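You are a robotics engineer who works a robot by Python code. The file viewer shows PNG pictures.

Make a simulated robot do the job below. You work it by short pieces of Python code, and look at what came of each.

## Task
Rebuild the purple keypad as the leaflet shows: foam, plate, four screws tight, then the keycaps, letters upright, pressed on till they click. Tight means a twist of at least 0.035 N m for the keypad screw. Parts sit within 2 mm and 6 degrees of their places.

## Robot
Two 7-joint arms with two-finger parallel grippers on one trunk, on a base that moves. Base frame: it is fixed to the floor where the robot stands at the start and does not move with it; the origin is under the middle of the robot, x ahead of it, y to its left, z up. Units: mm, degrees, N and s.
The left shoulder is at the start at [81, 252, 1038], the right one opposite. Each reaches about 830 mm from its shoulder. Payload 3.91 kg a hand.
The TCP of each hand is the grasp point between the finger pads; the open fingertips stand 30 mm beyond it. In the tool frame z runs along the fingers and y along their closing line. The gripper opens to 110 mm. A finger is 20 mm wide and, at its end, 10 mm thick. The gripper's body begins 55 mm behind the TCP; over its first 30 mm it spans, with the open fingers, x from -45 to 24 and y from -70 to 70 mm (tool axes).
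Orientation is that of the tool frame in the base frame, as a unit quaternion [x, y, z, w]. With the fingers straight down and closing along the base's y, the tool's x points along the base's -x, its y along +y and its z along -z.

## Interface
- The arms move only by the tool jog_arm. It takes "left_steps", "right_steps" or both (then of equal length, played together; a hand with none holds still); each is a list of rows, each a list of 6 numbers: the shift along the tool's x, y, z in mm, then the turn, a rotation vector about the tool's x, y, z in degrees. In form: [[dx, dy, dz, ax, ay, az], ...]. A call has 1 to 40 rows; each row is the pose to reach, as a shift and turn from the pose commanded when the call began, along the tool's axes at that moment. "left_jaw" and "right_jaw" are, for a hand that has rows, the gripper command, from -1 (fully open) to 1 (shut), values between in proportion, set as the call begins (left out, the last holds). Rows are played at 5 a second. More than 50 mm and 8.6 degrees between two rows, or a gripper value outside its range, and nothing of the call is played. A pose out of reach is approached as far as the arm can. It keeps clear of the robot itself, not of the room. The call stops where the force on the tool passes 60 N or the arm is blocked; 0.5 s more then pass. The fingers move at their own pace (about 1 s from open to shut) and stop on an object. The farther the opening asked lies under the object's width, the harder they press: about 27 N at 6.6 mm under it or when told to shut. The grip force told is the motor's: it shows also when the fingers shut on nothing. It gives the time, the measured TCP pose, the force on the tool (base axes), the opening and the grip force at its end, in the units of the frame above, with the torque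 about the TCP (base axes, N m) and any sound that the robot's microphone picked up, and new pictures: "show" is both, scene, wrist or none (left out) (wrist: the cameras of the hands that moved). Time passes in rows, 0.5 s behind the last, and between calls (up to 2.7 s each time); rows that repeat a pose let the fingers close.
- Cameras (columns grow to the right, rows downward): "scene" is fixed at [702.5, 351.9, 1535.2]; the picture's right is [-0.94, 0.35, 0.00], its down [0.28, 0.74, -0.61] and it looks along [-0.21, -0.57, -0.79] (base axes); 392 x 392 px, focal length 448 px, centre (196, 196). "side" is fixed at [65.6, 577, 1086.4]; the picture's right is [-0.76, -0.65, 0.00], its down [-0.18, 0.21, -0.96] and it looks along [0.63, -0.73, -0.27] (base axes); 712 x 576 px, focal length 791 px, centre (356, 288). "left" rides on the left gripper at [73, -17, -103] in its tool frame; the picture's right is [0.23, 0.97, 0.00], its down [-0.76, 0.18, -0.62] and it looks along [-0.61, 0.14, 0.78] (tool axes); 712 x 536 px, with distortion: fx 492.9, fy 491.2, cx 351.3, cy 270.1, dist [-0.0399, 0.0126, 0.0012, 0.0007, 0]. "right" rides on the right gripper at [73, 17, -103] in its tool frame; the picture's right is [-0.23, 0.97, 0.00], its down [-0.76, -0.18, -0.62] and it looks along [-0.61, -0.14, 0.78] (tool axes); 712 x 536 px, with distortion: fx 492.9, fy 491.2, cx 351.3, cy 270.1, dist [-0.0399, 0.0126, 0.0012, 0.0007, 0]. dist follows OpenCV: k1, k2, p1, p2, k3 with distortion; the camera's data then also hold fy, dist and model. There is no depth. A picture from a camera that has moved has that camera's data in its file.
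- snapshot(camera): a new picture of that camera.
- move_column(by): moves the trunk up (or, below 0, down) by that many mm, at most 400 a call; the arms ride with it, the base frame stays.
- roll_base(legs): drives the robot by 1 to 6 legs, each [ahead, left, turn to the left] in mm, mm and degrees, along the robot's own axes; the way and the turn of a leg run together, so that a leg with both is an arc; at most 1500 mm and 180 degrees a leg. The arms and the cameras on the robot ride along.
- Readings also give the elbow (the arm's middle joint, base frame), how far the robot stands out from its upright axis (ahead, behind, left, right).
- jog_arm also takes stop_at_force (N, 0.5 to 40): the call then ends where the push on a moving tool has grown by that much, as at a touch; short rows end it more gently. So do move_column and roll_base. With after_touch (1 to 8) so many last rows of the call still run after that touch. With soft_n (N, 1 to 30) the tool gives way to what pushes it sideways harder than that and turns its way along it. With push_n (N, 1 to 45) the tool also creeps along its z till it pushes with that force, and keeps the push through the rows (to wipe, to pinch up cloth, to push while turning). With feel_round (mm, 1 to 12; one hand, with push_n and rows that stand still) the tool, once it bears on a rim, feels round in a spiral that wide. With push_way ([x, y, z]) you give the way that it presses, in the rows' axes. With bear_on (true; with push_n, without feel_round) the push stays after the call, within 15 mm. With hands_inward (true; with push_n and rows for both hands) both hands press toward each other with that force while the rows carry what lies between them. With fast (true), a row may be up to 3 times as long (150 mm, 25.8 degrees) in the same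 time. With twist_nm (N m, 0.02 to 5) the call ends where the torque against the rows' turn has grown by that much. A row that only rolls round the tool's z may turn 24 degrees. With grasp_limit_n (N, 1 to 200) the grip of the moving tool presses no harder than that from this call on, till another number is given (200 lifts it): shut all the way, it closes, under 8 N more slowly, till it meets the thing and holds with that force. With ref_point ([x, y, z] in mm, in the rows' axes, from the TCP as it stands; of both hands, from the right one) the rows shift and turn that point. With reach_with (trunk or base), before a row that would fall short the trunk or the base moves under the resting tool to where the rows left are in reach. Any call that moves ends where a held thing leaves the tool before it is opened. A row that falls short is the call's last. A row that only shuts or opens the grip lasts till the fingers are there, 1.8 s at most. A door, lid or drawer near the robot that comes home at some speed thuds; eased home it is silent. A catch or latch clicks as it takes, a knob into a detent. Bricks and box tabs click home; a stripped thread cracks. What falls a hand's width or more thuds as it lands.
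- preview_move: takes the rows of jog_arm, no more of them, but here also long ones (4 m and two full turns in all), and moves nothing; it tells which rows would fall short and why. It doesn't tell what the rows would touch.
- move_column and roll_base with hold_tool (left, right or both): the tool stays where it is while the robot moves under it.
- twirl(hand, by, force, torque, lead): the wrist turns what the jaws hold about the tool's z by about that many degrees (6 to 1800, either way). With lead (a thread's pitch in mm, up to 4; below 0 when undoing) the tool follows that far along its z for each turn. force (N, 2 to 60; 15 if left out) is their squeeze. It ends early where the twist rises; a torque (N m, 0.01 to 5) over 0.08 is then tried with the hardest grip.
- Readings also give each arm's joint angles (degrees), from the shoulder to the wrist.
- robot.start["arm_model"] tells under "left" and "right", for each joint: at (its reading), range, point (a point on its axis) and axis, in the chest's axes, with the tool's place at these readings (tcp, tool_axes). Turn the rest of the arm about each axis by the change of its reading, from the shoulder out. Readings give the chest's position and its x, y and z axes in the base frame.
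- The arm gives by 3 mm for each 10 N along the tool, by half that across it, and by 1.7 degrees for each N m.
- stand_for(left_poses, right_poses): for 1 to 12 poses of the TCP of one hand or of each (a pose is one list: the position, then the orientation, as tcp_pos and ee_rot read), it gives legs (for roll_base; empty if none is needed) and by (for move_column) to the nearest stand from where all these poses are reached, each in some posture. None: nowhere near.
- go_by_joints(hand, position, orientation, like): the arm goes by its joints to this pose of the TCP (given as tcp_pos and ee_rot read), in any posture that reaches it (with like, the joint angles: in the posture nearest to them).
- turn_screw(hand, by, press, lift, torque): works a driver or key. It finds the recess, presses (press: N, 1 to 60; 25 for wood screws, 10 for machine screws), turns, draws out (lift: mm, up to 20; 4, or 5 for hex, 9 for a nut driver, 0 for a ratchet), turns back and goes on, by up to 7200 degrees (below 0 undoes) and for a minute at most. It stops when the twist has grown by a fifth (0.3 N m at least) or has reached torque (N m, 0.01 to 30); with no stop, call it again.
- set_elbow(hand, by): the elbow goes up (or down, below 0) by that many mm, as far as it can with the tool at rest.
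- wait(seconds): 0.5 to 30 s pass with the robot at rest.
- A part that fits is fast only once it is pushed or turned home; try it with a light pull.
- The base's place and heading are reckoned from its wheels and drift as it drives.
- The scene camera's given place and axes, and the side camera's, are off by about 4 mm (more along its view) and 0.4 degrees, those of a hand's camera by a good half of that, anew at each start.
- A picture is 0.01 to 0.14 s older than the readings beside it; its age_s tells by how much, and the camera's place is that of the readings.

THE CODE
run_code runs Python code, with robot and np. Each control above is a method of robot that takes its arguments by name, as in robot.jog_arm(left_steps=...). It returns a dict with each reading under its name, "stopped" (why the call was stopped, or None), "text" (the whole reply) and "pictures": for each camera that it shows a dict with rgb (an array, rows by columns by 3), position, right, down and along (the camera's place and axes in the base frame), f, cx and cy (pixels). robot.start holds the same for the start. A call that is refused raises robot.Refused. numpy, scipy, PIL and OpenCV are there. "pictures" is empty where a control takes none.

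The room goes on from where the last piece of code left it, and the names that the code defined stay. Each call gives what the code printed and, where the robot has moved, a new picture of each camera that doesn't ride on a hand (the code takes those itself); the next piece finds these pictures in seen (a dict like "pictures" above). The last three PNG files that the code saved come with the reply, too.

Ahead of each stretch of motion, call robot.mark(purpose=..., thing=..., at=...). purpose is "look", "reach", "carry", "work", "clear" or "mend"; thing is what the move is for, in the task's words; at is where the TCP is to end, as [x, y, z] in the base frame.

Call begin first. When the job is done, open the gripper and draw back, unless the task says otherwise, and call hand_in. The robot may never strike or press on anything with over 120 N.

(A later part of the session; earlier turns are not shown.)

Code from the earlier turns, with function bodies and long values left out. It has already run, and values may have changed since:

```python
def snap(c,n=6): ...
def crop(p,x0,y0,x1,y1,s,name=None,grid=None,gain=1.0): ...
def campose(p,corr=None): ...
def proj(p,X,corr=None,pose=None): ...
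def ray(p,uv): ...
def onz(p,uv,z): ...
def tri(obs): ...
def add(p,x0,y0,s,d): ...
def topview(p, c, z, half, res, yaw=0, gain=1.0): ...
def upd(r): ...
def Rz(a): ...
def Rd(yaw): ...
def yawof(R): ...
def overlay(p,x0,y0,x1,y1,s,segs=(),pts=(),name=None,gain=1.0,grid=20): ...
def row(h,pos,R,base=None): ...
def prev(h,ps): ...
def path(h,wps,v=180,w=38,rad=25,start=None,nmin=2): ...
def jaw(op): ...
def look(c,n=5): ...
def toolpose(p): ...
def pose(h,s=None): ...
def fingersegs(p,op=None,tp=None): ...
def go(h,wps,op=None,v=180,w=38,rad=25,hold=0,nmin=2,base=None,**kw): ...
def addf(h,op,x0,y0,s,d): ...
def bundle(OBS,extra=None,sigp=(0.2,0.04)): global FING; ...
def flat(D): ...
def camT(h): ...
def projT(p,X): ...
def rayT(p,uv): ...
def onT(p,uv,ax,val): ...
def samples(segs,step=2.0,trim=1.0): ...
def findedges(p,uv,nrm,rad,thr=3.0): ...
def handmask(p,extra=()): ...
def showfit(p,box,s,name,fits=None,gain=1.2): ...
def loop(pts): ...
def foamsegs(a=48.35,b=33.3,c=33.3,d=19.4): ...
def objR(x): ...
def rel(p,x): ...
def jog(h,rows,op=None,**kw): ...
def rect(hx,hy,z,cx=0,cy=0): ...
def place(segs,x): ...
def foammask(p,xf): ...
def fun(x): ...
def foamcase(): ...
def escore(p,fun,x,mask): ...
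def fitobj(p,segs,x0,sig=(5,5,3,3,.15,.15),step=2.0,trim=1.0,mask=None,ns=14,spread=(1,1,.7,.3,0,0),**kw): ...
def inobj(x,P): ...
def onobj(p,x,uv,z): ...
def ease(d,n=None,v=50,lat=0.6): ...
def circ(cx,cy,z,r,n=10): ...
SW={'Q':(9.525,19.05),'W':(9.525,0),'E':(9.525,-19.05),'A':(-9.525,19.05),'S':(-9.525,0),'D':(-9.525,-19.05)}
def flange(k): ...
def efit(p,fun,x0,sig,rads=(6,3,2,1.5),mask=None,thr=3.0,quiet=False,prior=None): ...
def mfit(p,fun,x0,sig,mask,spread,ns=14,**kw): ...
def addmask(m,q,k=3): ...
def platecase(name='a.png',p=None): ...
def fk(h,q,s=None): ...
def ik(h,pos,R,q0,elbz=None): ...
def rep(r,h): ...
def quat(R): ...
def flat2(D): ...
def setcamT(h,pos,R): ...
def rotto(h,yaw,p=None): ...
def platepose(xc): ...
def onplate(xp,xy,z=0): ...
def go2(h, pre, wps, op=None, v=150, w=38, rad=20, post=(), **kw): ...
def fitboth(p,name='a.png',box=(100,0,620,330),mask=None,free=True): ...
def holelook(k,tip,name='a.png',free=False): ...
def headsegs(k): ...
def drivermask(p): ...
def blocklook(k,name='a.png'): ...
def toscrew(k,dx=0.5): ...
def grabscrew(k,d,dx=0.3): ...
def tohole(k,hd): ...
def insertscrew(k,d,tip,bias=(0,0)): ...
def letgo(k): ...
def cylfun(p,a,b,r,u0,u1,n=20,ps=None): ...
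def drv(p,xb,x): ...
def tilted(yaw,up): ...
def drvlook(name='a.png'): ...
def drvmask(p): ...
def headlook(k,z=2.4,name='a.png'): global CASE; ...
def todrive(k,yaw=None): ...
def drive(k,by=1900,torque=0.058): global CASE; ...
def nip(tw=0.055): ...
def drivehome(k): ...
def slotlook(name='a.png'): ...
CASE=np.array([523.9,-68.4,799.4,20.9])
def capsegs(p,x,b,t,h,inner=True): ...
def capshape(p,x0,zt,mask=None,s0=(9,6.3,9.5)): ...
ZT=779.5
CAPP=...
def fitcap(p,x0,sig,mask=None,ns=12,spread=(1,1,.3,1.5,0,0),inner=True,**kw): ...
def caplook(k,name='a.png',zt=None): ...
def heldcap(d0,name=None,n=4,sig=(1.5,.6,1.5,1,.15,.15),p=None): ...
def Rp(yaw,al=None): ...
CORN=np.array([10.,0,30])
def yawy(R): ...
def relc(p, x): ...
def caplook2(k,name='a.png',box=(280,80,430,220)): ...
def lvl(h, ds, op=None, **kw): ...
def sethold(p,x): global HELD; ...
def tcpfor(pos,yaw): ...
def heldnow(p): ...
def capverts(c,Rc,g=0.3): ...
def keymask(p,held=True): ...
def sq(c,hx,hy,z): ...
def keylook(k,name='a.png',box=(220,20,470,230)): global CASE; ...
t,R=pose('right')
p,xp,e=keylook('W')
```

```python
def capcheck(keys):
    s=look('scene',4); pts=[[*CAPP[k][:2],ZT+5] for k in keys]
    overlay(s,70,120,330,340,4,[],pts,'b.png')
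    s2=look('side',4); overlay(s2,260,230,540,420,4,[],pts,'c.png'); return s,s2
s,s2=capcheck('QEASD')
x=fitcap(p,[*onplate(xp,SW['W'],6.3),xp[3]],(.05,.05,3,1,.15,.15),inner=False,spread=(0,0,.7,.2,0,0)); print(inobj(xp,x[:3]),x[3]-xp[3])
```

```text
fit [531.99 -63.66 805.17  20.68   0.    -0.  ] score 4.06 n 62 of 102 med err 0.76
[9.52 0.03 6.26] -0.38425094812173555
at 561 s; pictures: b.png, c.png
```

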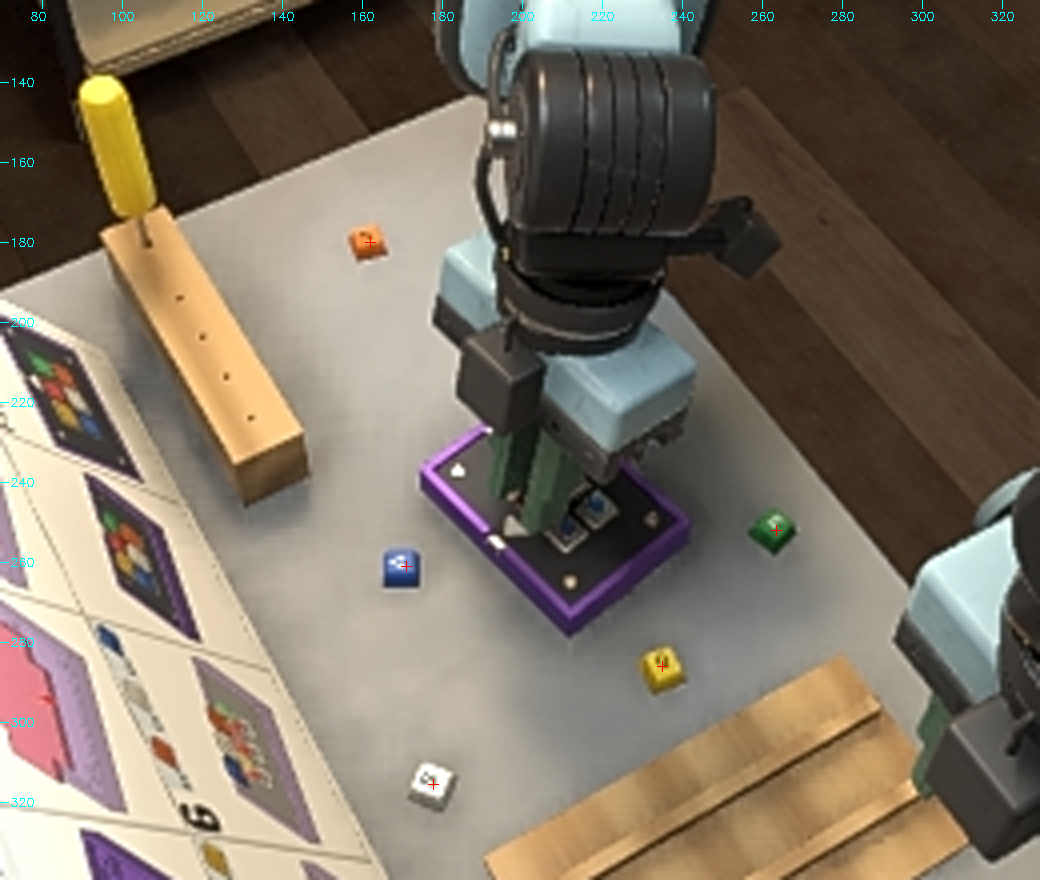

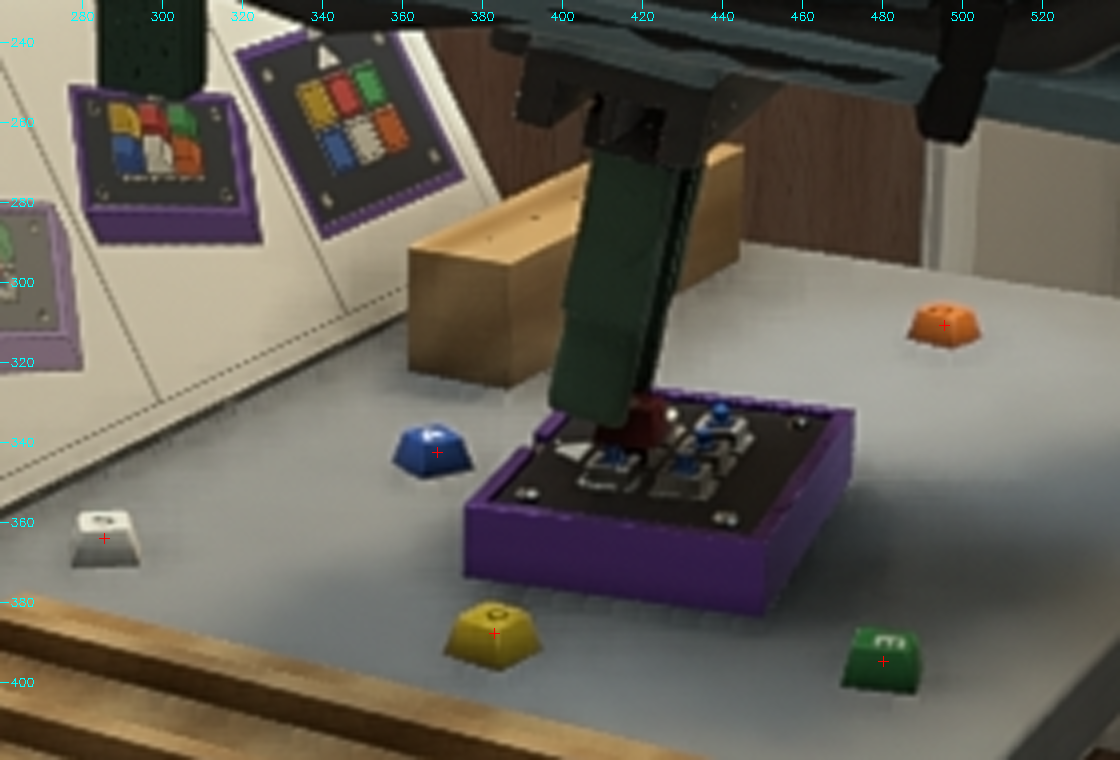

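```python
ZON=6.3; DONE=['W']
def pickpose(k,yaw,h,al=None):
    R=Rp(yaw,al); return np.array([*CAPP[k][:2],ZT+h])-R@CORN,R
def release(thing,op=26,up=12):
    t,R=pose('right'); robot.mark(purpose='clear',thing=thing,at=(t+[0,0,up]).tolist())
    return lvl('right',[[0,0,0],[0,0,-up*.35],[0,0,-up]],op=op)
release('red keycap W')
tt,RR=pickpose('Q',2.6,6.3)
robot.mark(purpose='reach',thing='yellow keycap Q',at=tt.tolist())
r=go('right',[(*(tt+[2,-8,36]),RR),(*(tt+[0,0,8]),RR)],v=150,rad=22)
p,x,d=caplook2('Q',box=(270,60,420,200))
```

```text
t=562.1 right cam-pos [536.23 -63.24 854.77] read [536.5, -63.9, 855.0] yaw 20.67 tilt [9.77 3.82] F [0.0, 0.1, -0.3] T [-0.02, 0.03, 0.01] op 26.1 gf 0.1 q [119.1, 24.8, -85.2, 99.7, 78.3, -87.3, 54.1]
   | right joints allow a turn about the tool's z of: [120.0, -220.0]
t=563.7 right cam-pos [511.47  24.79 826.87] read [512.2, 22.7, 828.1] yaw 2.28 tilt [10.12  0.66] F [-0.2, 0.5, 0.8] T [0.0, -0.01, 0.01] op 26.1 gf 0.3 q [117.2, 9.9, -87.9, 92.9, 74.1, -89.6, 80.6]
   | right joints allow a turn about the tool's z of: [100.0, -250.0]
fit [506.59  26.45 779.76 -88.28  -0.04  -0.04] score 3.79 n 146 of 147 med err 0.36
cap base from pinch point [ 0.28  1.71 15.82 -0.56]
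at 564 s; pictures: scene, side, a.png
```

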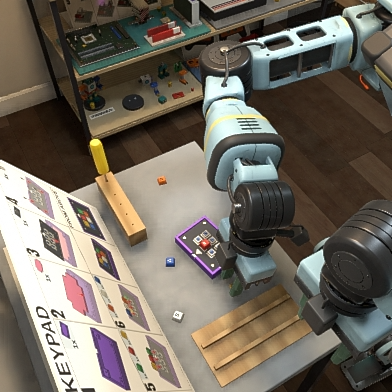

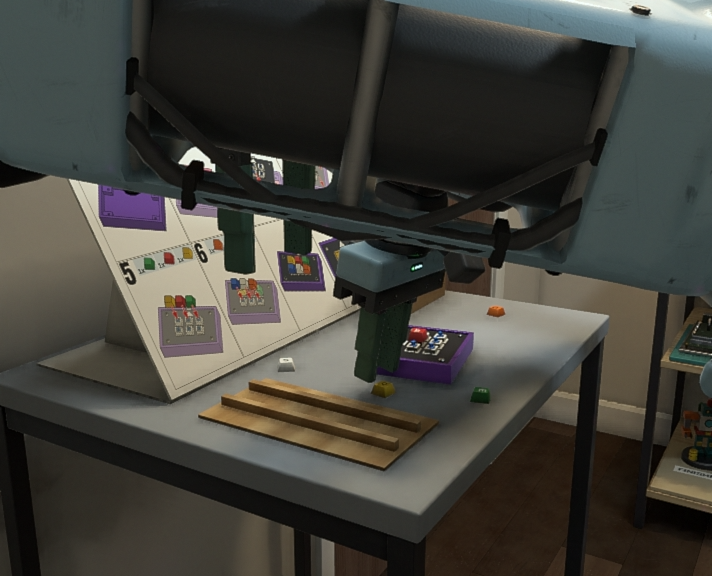

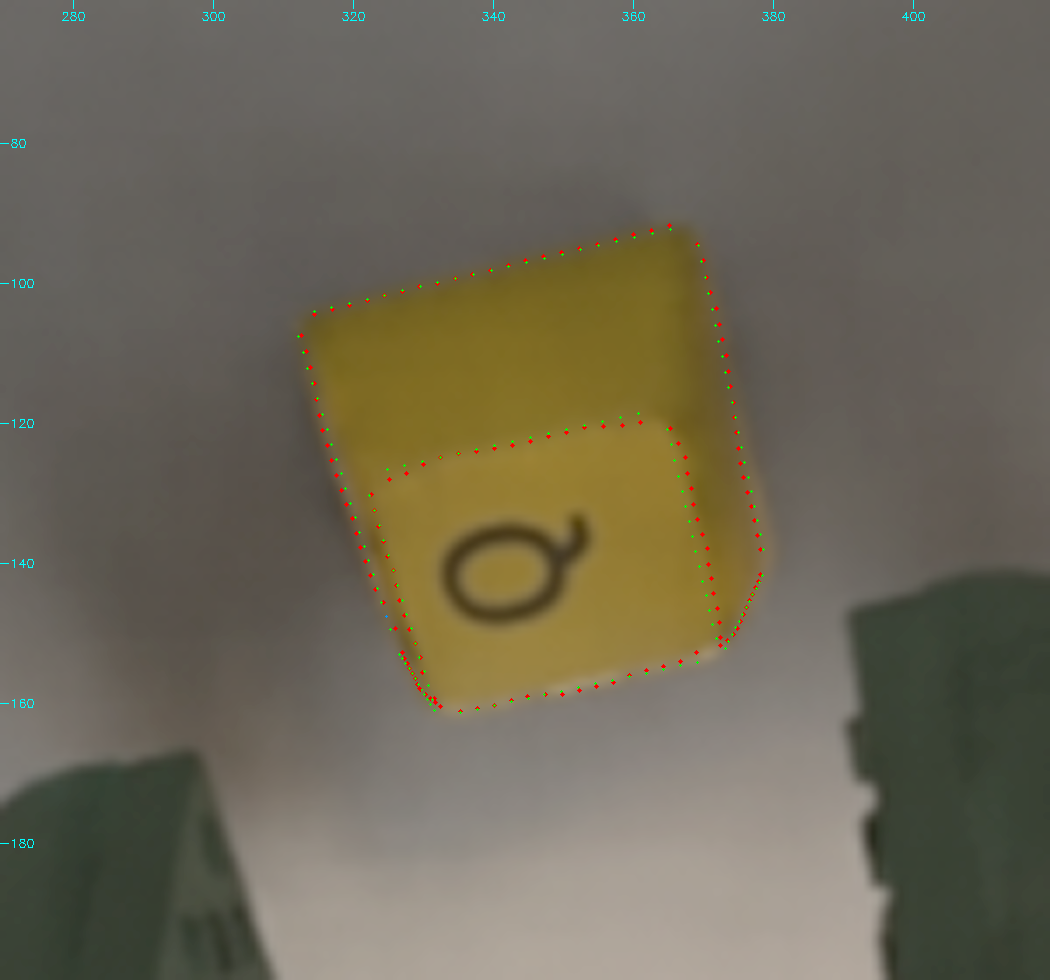

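```python
def capsegs(p,x,b,t,h,inner=True):
    cam=inobj(np.r_[x,0,0][:6],campose(p)[0]); sg=[(1,1),(-1,1),(-1,-1),(1,-1)]
    B=[np.array([u*b,v*b,0.]) for u,v in sg]; T=[np.array([u*6.5,v*6.05,h]) for u,v in sg]
    vis=[np.cross(B[(i+1)%4]-B[i],T[i]-B[i])@(cam-B[i])>0 for i in range(4)]; S=[]
    for i in range(4):
        j=(i+1)%4
        if inner or not vis[i]: S.append((T[i],T[j]))
        if vis[i]: S.append((B[i],B[j]))
        if vis[i]!=vis[i-1]: S.append((B[i],T[i]))
    return S
def downpinch(k,x,d,h=6.0):
    CAPP[k]=(x[0],x[1],x[3]); dz=d[2]-h
    lvl('right',[[d[0]*.6,d[1]*.6,dz*.35,d[3]*.7],[d[0]*.85,d[1]*.85,dz*.8,d[3]],[d[0]*.85,d[1]*.85,dz,d[3]]])
    p,x,d=caplook2(k); CAPP[k]=(x[0],x[1],x[3])
    if abs(d[0])<1.5 and abs(d[1])<2 and abs(d[2]-h)<1.0 and abs(d[3])<1.5:
        jog('right',[[0]*6],op=0,grasp_limit_n=5)
        t,R=pose('right'); c=np.array(x[:3])-R[:,1]*(d[1]-0.3); CAPP[k]=(c[0],c[1],x[3])
        p,x,d=caplook2(k,'b.png')
    return p,x,d
p,x,d=downpinch('Q',x,d)
```

```text
t=564.6 right cam-pos [512.37  26.45 815.41] read [513.0, 24.3, 817.2] yaw 1.74 tilt [10.02  0.5 ] F [0.2, 0.6, -0.1] T [0.01, 0.02, 0.0] op 26.1 gf 0.0 q [116.2, 9.6, -88.4, 92.2, 73.1, -88.9, 80.9]
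   | right joints allow a turn about the tool's z of: [100.0, -250.0]
fit [506.19  26.77 779.49 -87.48   0.01  -0.02] score 3.92 n 148 of 149 med err 0.39
cap base from pinch point [1.57 0.39 4.63 0.78]
at 565 s; pictures: scene, side, a.png
```

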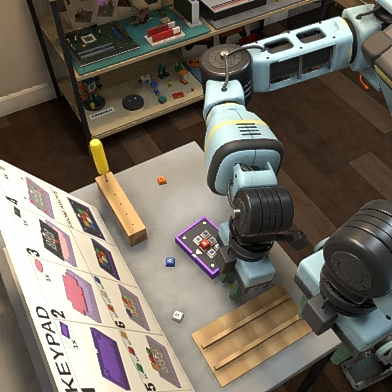

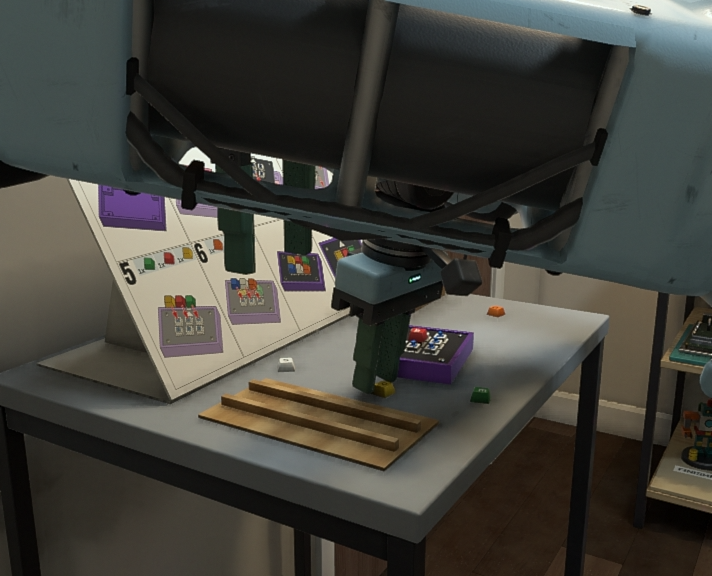

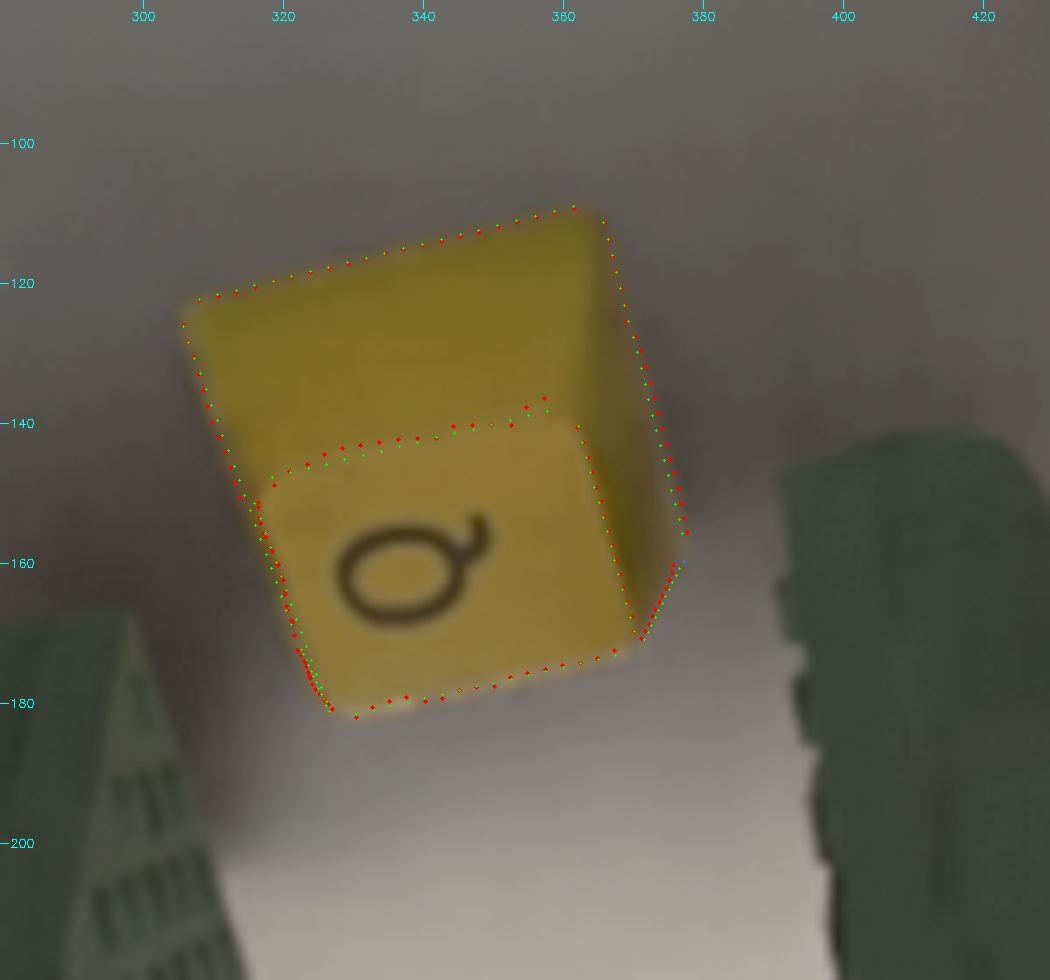

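```python
def pinch(k):
    jog('right',[[0]*6],op=0,grasp_limit_n=5)
    return caplook2(k,'b.png')
lvl('right',[[1.2,0,-1.1,0.4]])
p,x,d=caplook2('Q'); CAPP['Q']=(x[0],x[1],x[3])
if abs(d[0])<1.5 and 4.5<d[2]<7: p,x,d=pinch('Q')
```

```text
t=565.2 right cam-pos [511.27  25.92 816.44] read [511.4, 25.1, 818.8] yaw 2.39 tilt [10.05  0.71] F [-0.5, -0.8, -0.7] T [-0.01, 0.02, -0.01] op 26.1 gf 0.1 q [116.3, 9.6, -88.3, 92.6, 73.2, -89.0, 80.7]
   | right joints allow a turn about the tool's z of: [100.0, -250.0]
fit [506.69  25.64 779.22 -87.86   0.02  -0.06] score 4.00 n 145 of 149 med err 0.45
cap base from pinch point [ 0.02 -0.24  5.93 -0.24]
t=566.9 right cam-pos [511.27  25.91 816.54] read [511.5, 25.1, 818.9] yaw 2.38 tilt [10.05  0.71] F [1.0, 0.0, -0.7] T [-0.01, 0.0, -0.02] op 14.6 gf 5.9 q [116.3, 9.6, -88.3, 92.6, 73.2, -89.0, 80.7]
   | right_mean force: [-0.01, 0.03, -0.05]
   | right joints allow a turn about the tool's z of: [100.0, -250.0]
fit [506.48  26.03 779.73 -87.24  -0.03  -0.03] score 3.78 n 90 of 149 med err 0.80
cap base from pinch point [0.21 0.16 5.53 0.38]
at 567 s; pictures: scene, side, a.png, b.png
```

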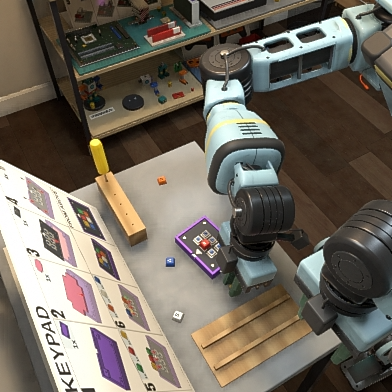

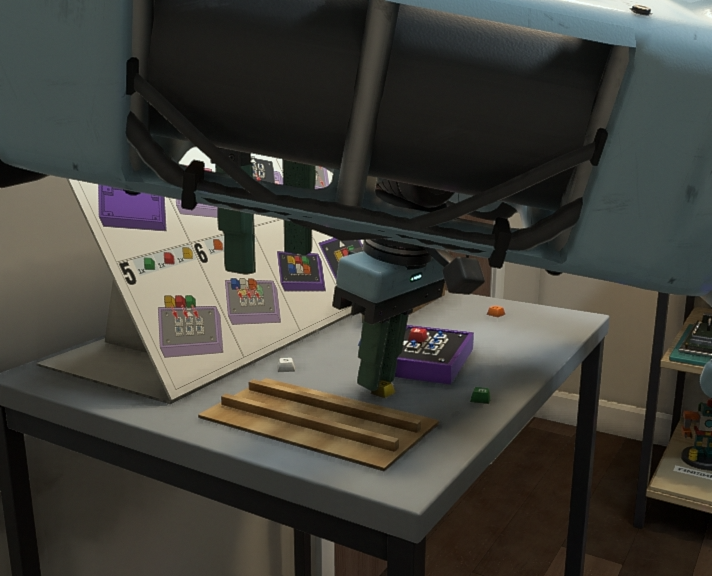

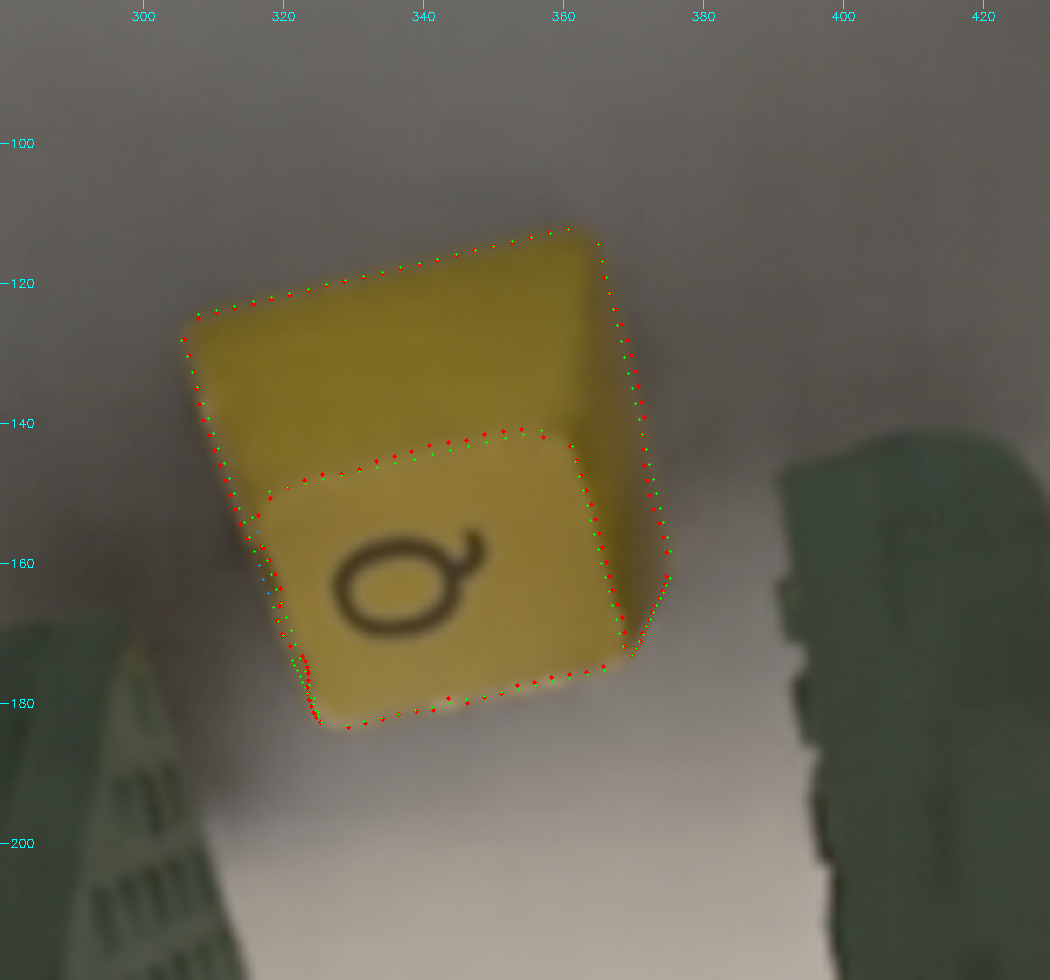

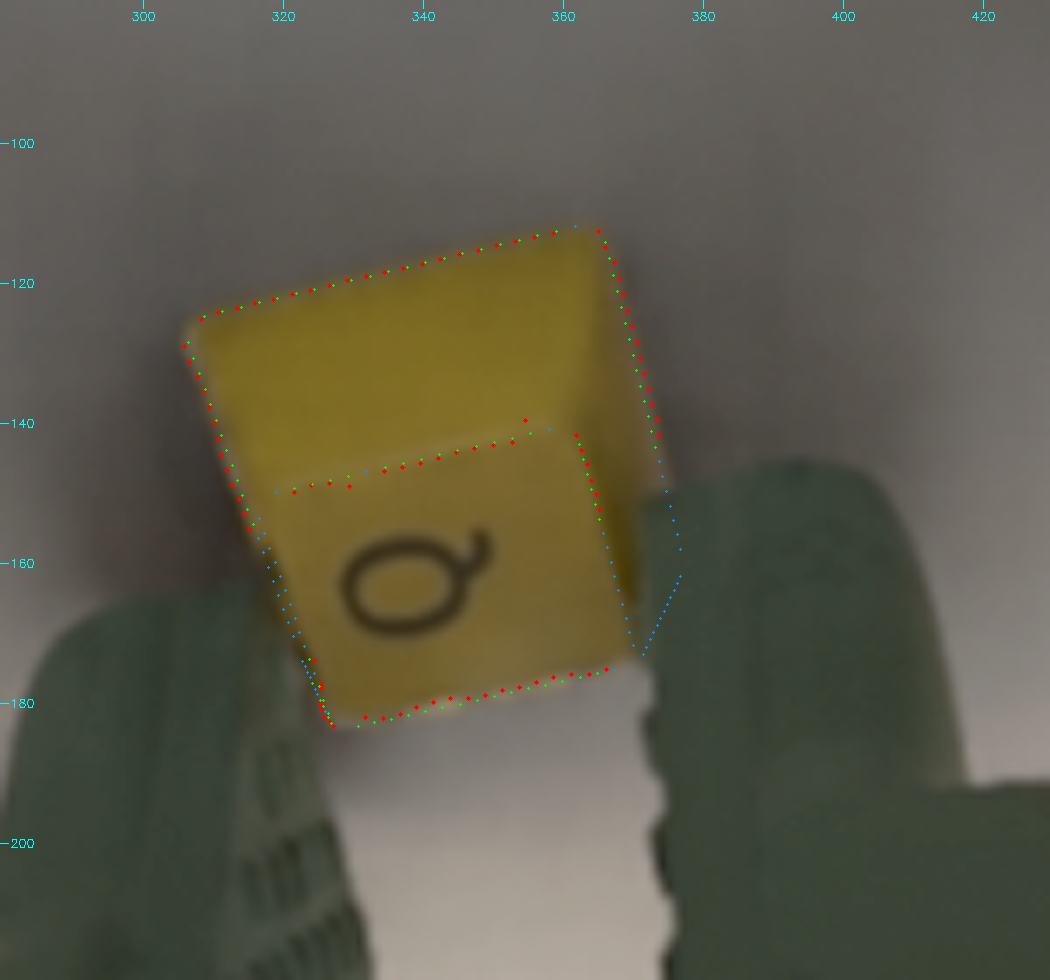

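```python
def prev(h,wps,**kw):
    b=pose(h); rows=[row(h,p,R,b) for p,R in path(h,wps,start=b,**kw)]
    r=robot.preview_move(**{h+'_steps':rows}); print('preview:',r['text'][:400]); return r
def carrywps(k,zh=19.5,lift=34):
    xp=platepose(CASE); tt,RR=tcpfor(onplate(xp,SW[k],zh),xp[3]); t,R=pose('right')
    dy=(yawy(RR)-yawy(R)+180)%360-180; hz=(tt-t)*[1,1,0]; L=np.linalg.norm(hz); f=lift/(lift+L)
    return [(*(t+hz*0.08+[0,0,tt[2]-t[2]+8]),Rz(dy*f*.8)@R),(*(tt+[0,0,9]),RR),(*tt,RR)],tt
sethold(p,[506.55,26.05,779.6,-87.5])
wps,tt=carrywps('Q'); r=prev('right',wps,v=150,rad=20); print(r.keys())
```

```text
preview: every row is in reach
dict_keys(['stopped', 'text', 'every row is in reach', 'pictures'])
at 567 s; pictures: scene, side
```

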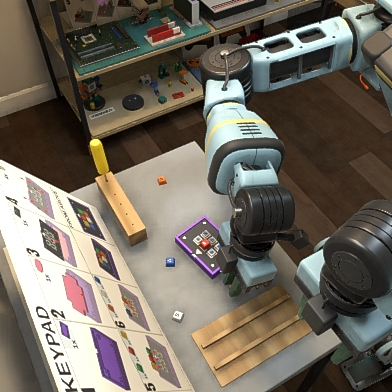

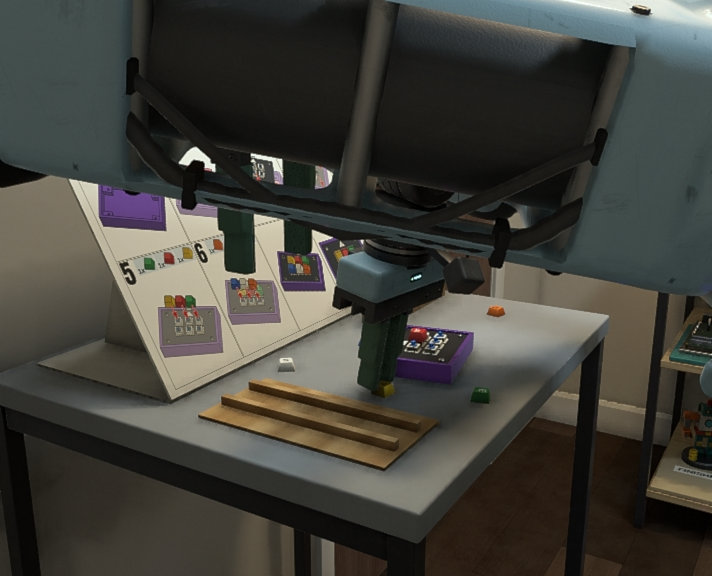

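```python
wps,tt=carrywps('Q',16)
robot.mark(purpose='carry',thing='yellow keycap Q',at=(tt-[0,0,9]).tolist())
r=go2('right',[2],wps,v=150,rad=20)
p,xp,e=keylook('Q')
```

```text
t=571.0 right cam-pos [521.12 -41.44 850.83] read [522.3, -42.4, 852.1] yaw 110.73 tilt [-3.9   9.29] F [0.7, 0.1, -0.3] T [-0.04, 0.01, 0.0] op 14.7 gf 5.7 q [118.1, 21.9, -83.9, 91.5, 92.1, -87.1, -41.2]
   | right joints allow a turn about the tool's z of: [210.0, -130.0]
fit [522.09 -68.17 799.37  20.87   0.05  -0.01] score 5.58 n 189 of 468 med err 0.15
TO GO (level hand axes; z = cap base over plate) [ 1.2  -1.04 16.1 ] yaw 0.23 cap tilt [0.07 0.02]
at 571 s; pictures: scene, side, a.png
```

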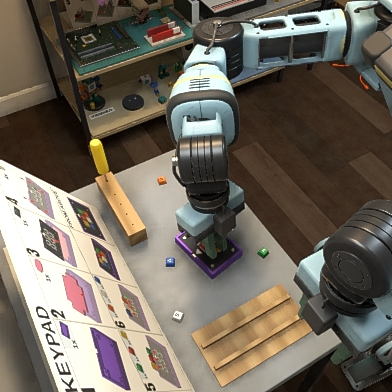

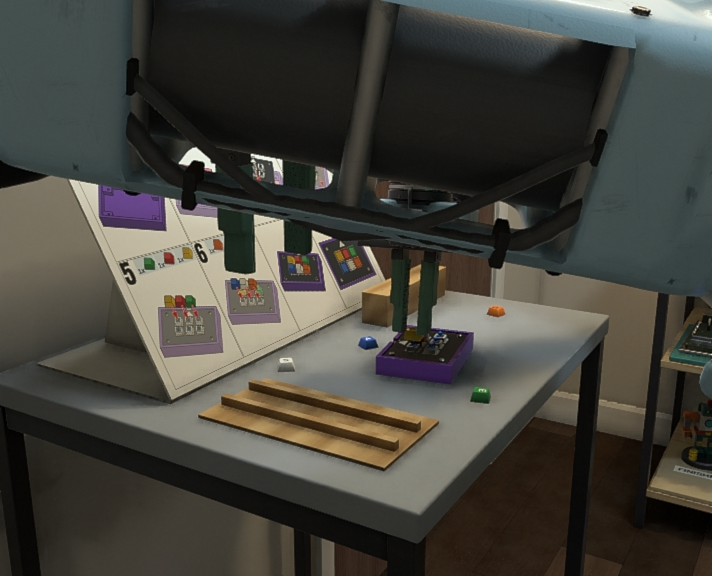

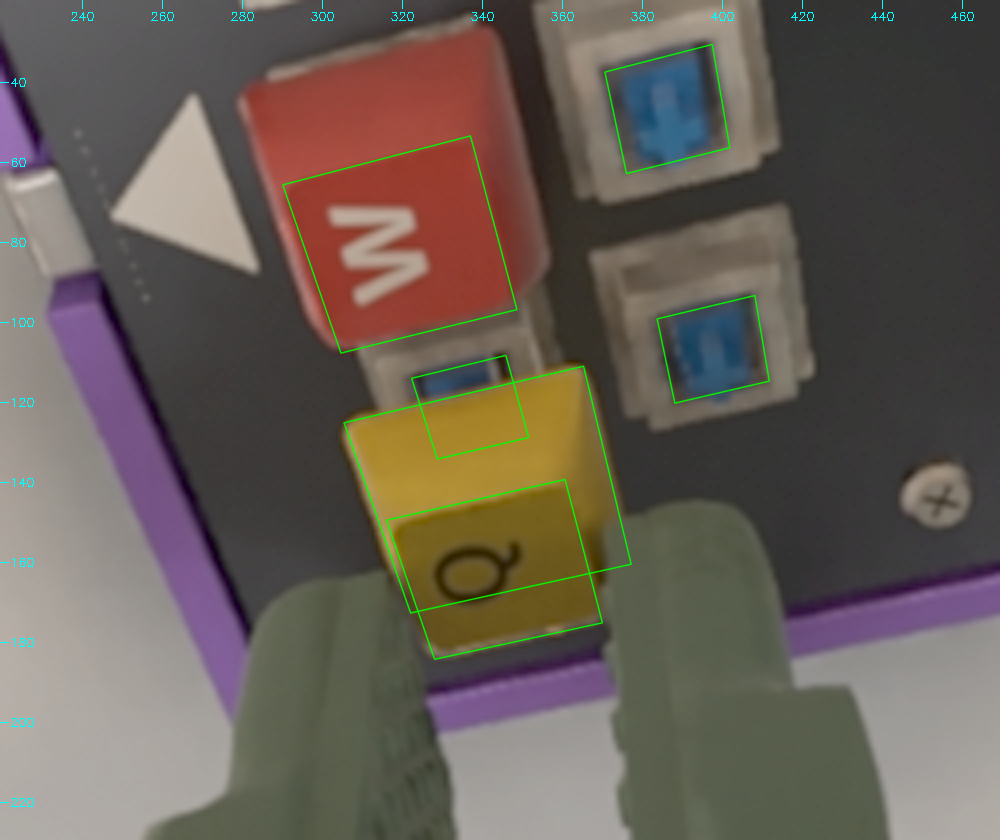

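```python
def lower(k,e,z=10.8,g=.8):
    dz=e[2]-z
    lvl('right',[[e[0]*g*.8,e[1]*g*.8,dz*.55,e[3]*.7],[e[0]*g,e[1]*g,dz,e[3]*.8]],stop_at_force=3)
    return keylook(k)
p,xp,e=lower('Q',e)
```

```text
t=571.7 right cam-pos [523.24 -41.47 845.84] read [523.9, -42.7, 846.7] yaw 111.27 tilt [-3.95  9.15] F [-0.1, -0.6, 0.3] T [-0.04, -0.04, -0.03] op 14.7 gf 5.9 q [117.7, 21.8, -84.0, 91.2, 91.8, -86.8, -42.1]
   | right joints allow a turn about the tool's z of: [210.0, -130.0]
fit [523.31 -67.81 799.19  20.87   0.04  -0.01] score 5.51 n 188 of 468 med err 0.15
TO GO (level hand axes; z = cap base over plate) [ 0.43 -0.28 11.31] yaw -0.29 cap tilt [0.03 0.13]
at 572 s; pictures: scene, side, a.png
```

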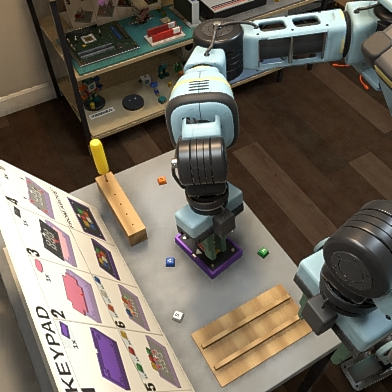

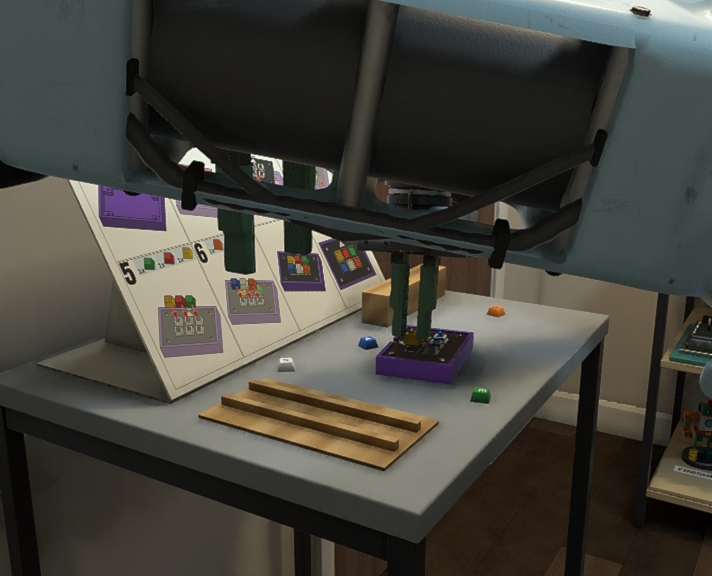

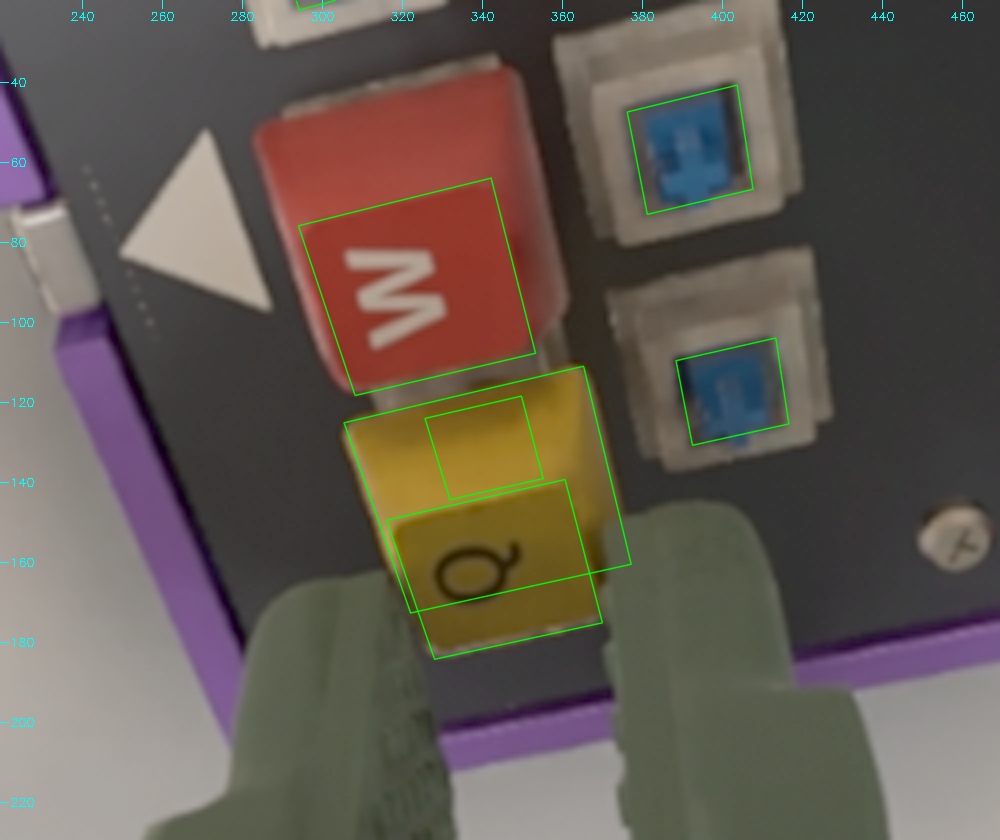

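```python
def press(k,thing,e,zend,g=.75,f=2.5,step=1.0):
    t,R=pose('right'); dz=e[2]-zend; n=int(np.ceil(dz/step))
    robot.mark(purpose='work',thing=thing,at=(t-[0,0,dz]).tolist())
    r=lvl('right',[[e[0]*g,e[1]*g,dz*(i+1)/n,e[3]*.5] for i in range(n)],stop_at_force=f)
    return (r,)+keylook(k)
r,p,xp,e=press('Q','yellow keycap Q',e,4.8)
```

```text
t=573.4 right cam-pos [524.01 -42.42 842.03] read [525.6, -44.1, 841.2] yaw 111.25 tilt [-4.11  9.11] F [-1.5, -0.9, -0.3] T [-0.02, 0.04, -0.02] op 14.7 gf 5.1 q [117.2, 21.8, -84.2, 90.6, 91.4, -86.5, -42.5]
   | right joints allow a turn about the tool's z of: [210.0, -130.0]
   | heard: click
fit [522.29 -68.06 800.63  20.94   0.06   0.02] score 5.62 n 190 of 468 med err 0.13
TO GO (level hand axes; z = cap base over plate) [-0.87  1.06  6.05] yaw -0.21 cap tilt [0.19 0.17]
at 573 s; pictures: scene, side, a.png
```

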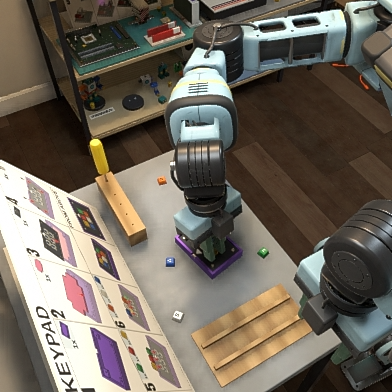

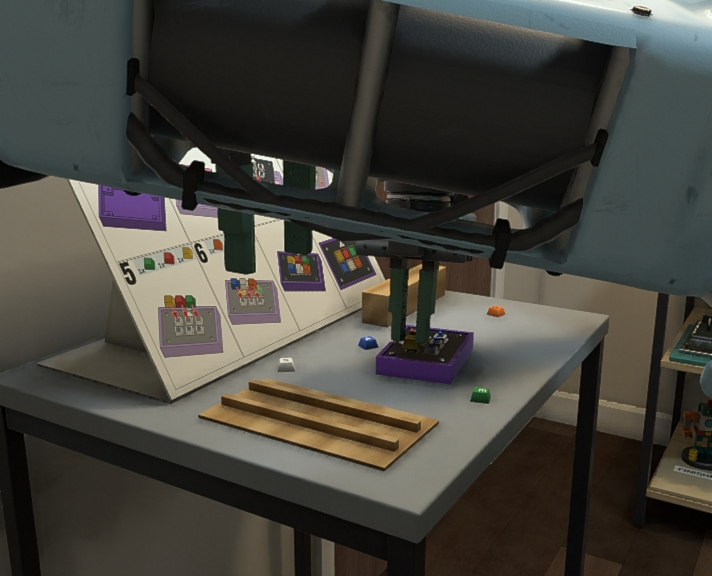

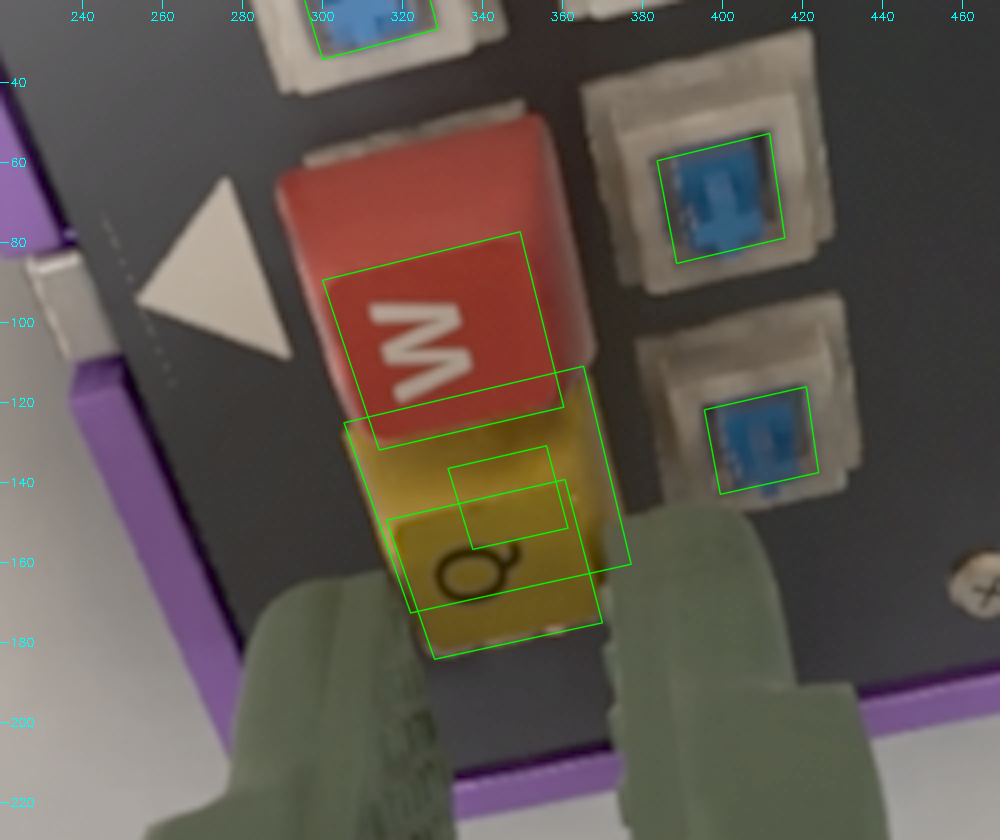

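```python
r,p,xp,e=press('Q','yellow keycap Q',e,2.6,g=.7,f=3)
```

```text
t=574.5 right cam-pos [524.72 -43.49 840.57] read [525.0, -43.0, 841.1] yaw 110.74 tilt [-3.9   9.13] F [0.7, -0.7, 0.8] T [0.01, -0.02, -0.01] op 14.7 gf 5.9 q [117.1, 21.9, -84.1, 91.0, 91.3, -86.5, -41.8]
   | right joints allow a turn about the tool's z of: [210.0, -130.0]
   | stopped in row 3 (right hand): the force on the tool changed by as much as was asked; the commanded pose now lies on the row's line, as far along as the tool got
fit [523.86 -69.22 799.42  20.92   0.03  -0.03] score 5.65 n 192 of 468 med err 0.13
TO GO (level hand axes; z = cap base over plate) [-0.49  0.31  5.81] yaw 0.28 cap tilt [0.06 0.18]
at 575 s; pictures: scene, side, a.png
```

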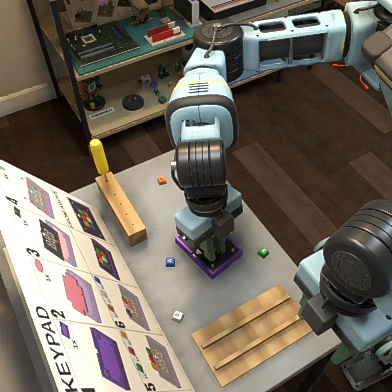

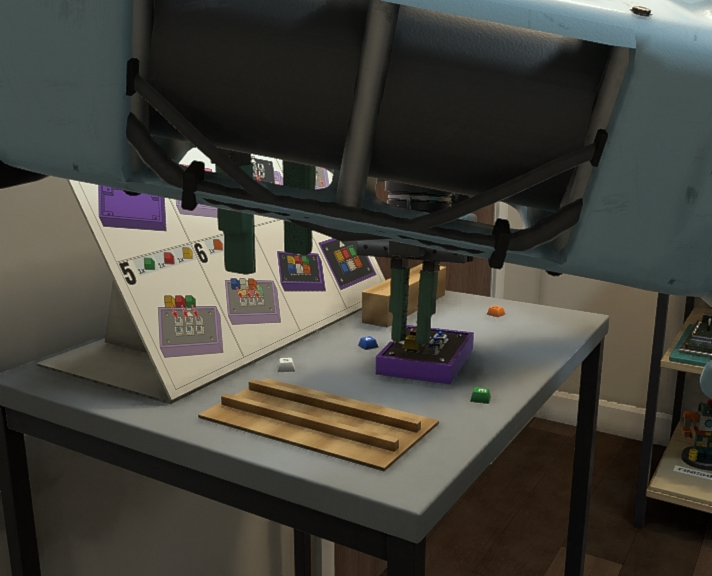

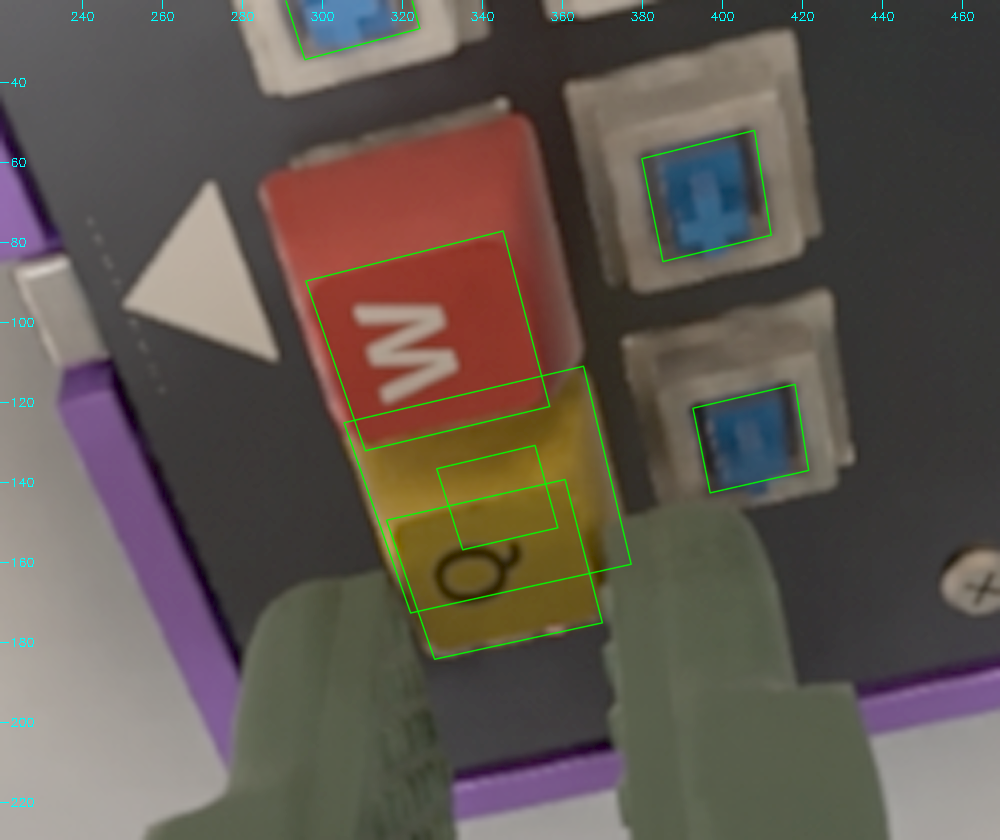

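```python
r,p,xp,e=press('Q','yellow keycap Q',e*[1,0,1,0],1.8,g=.5,f=5)
```

```text
t=576.2 right cam-pos [524.04 -42.15 841.13] read [525.2, -43.6, 841.7] yaw 110.68 tilt [-4.    9.15] F [-0.1, -0.5, 1.6] T [-0.04, -0.03, -0.01] op 14.7 gf 5.4 q [117.0, 21.9, -84.0, 91.1, 91.1, -86.6, -41.7]
   | right joints allow a turn about the tool's z of: [210.0, -130.0]
   | stopped in row 5 (right hand): the force on the tool changed by as much as was asked; the commanded pose now lies on the row's line, as far along as the tool got
fit [523.62 -67.98 800.    20.83   0.04   0.01] score 5.62 n 192 of 468 med err 0.14
TO GO (level hand axes; z = cap base over plate) [-0.19 -0.17  5.79] yaw 0.25 cap tilt [0.18 0.17]
at 576 s; pictures: scene, side, a.png
```

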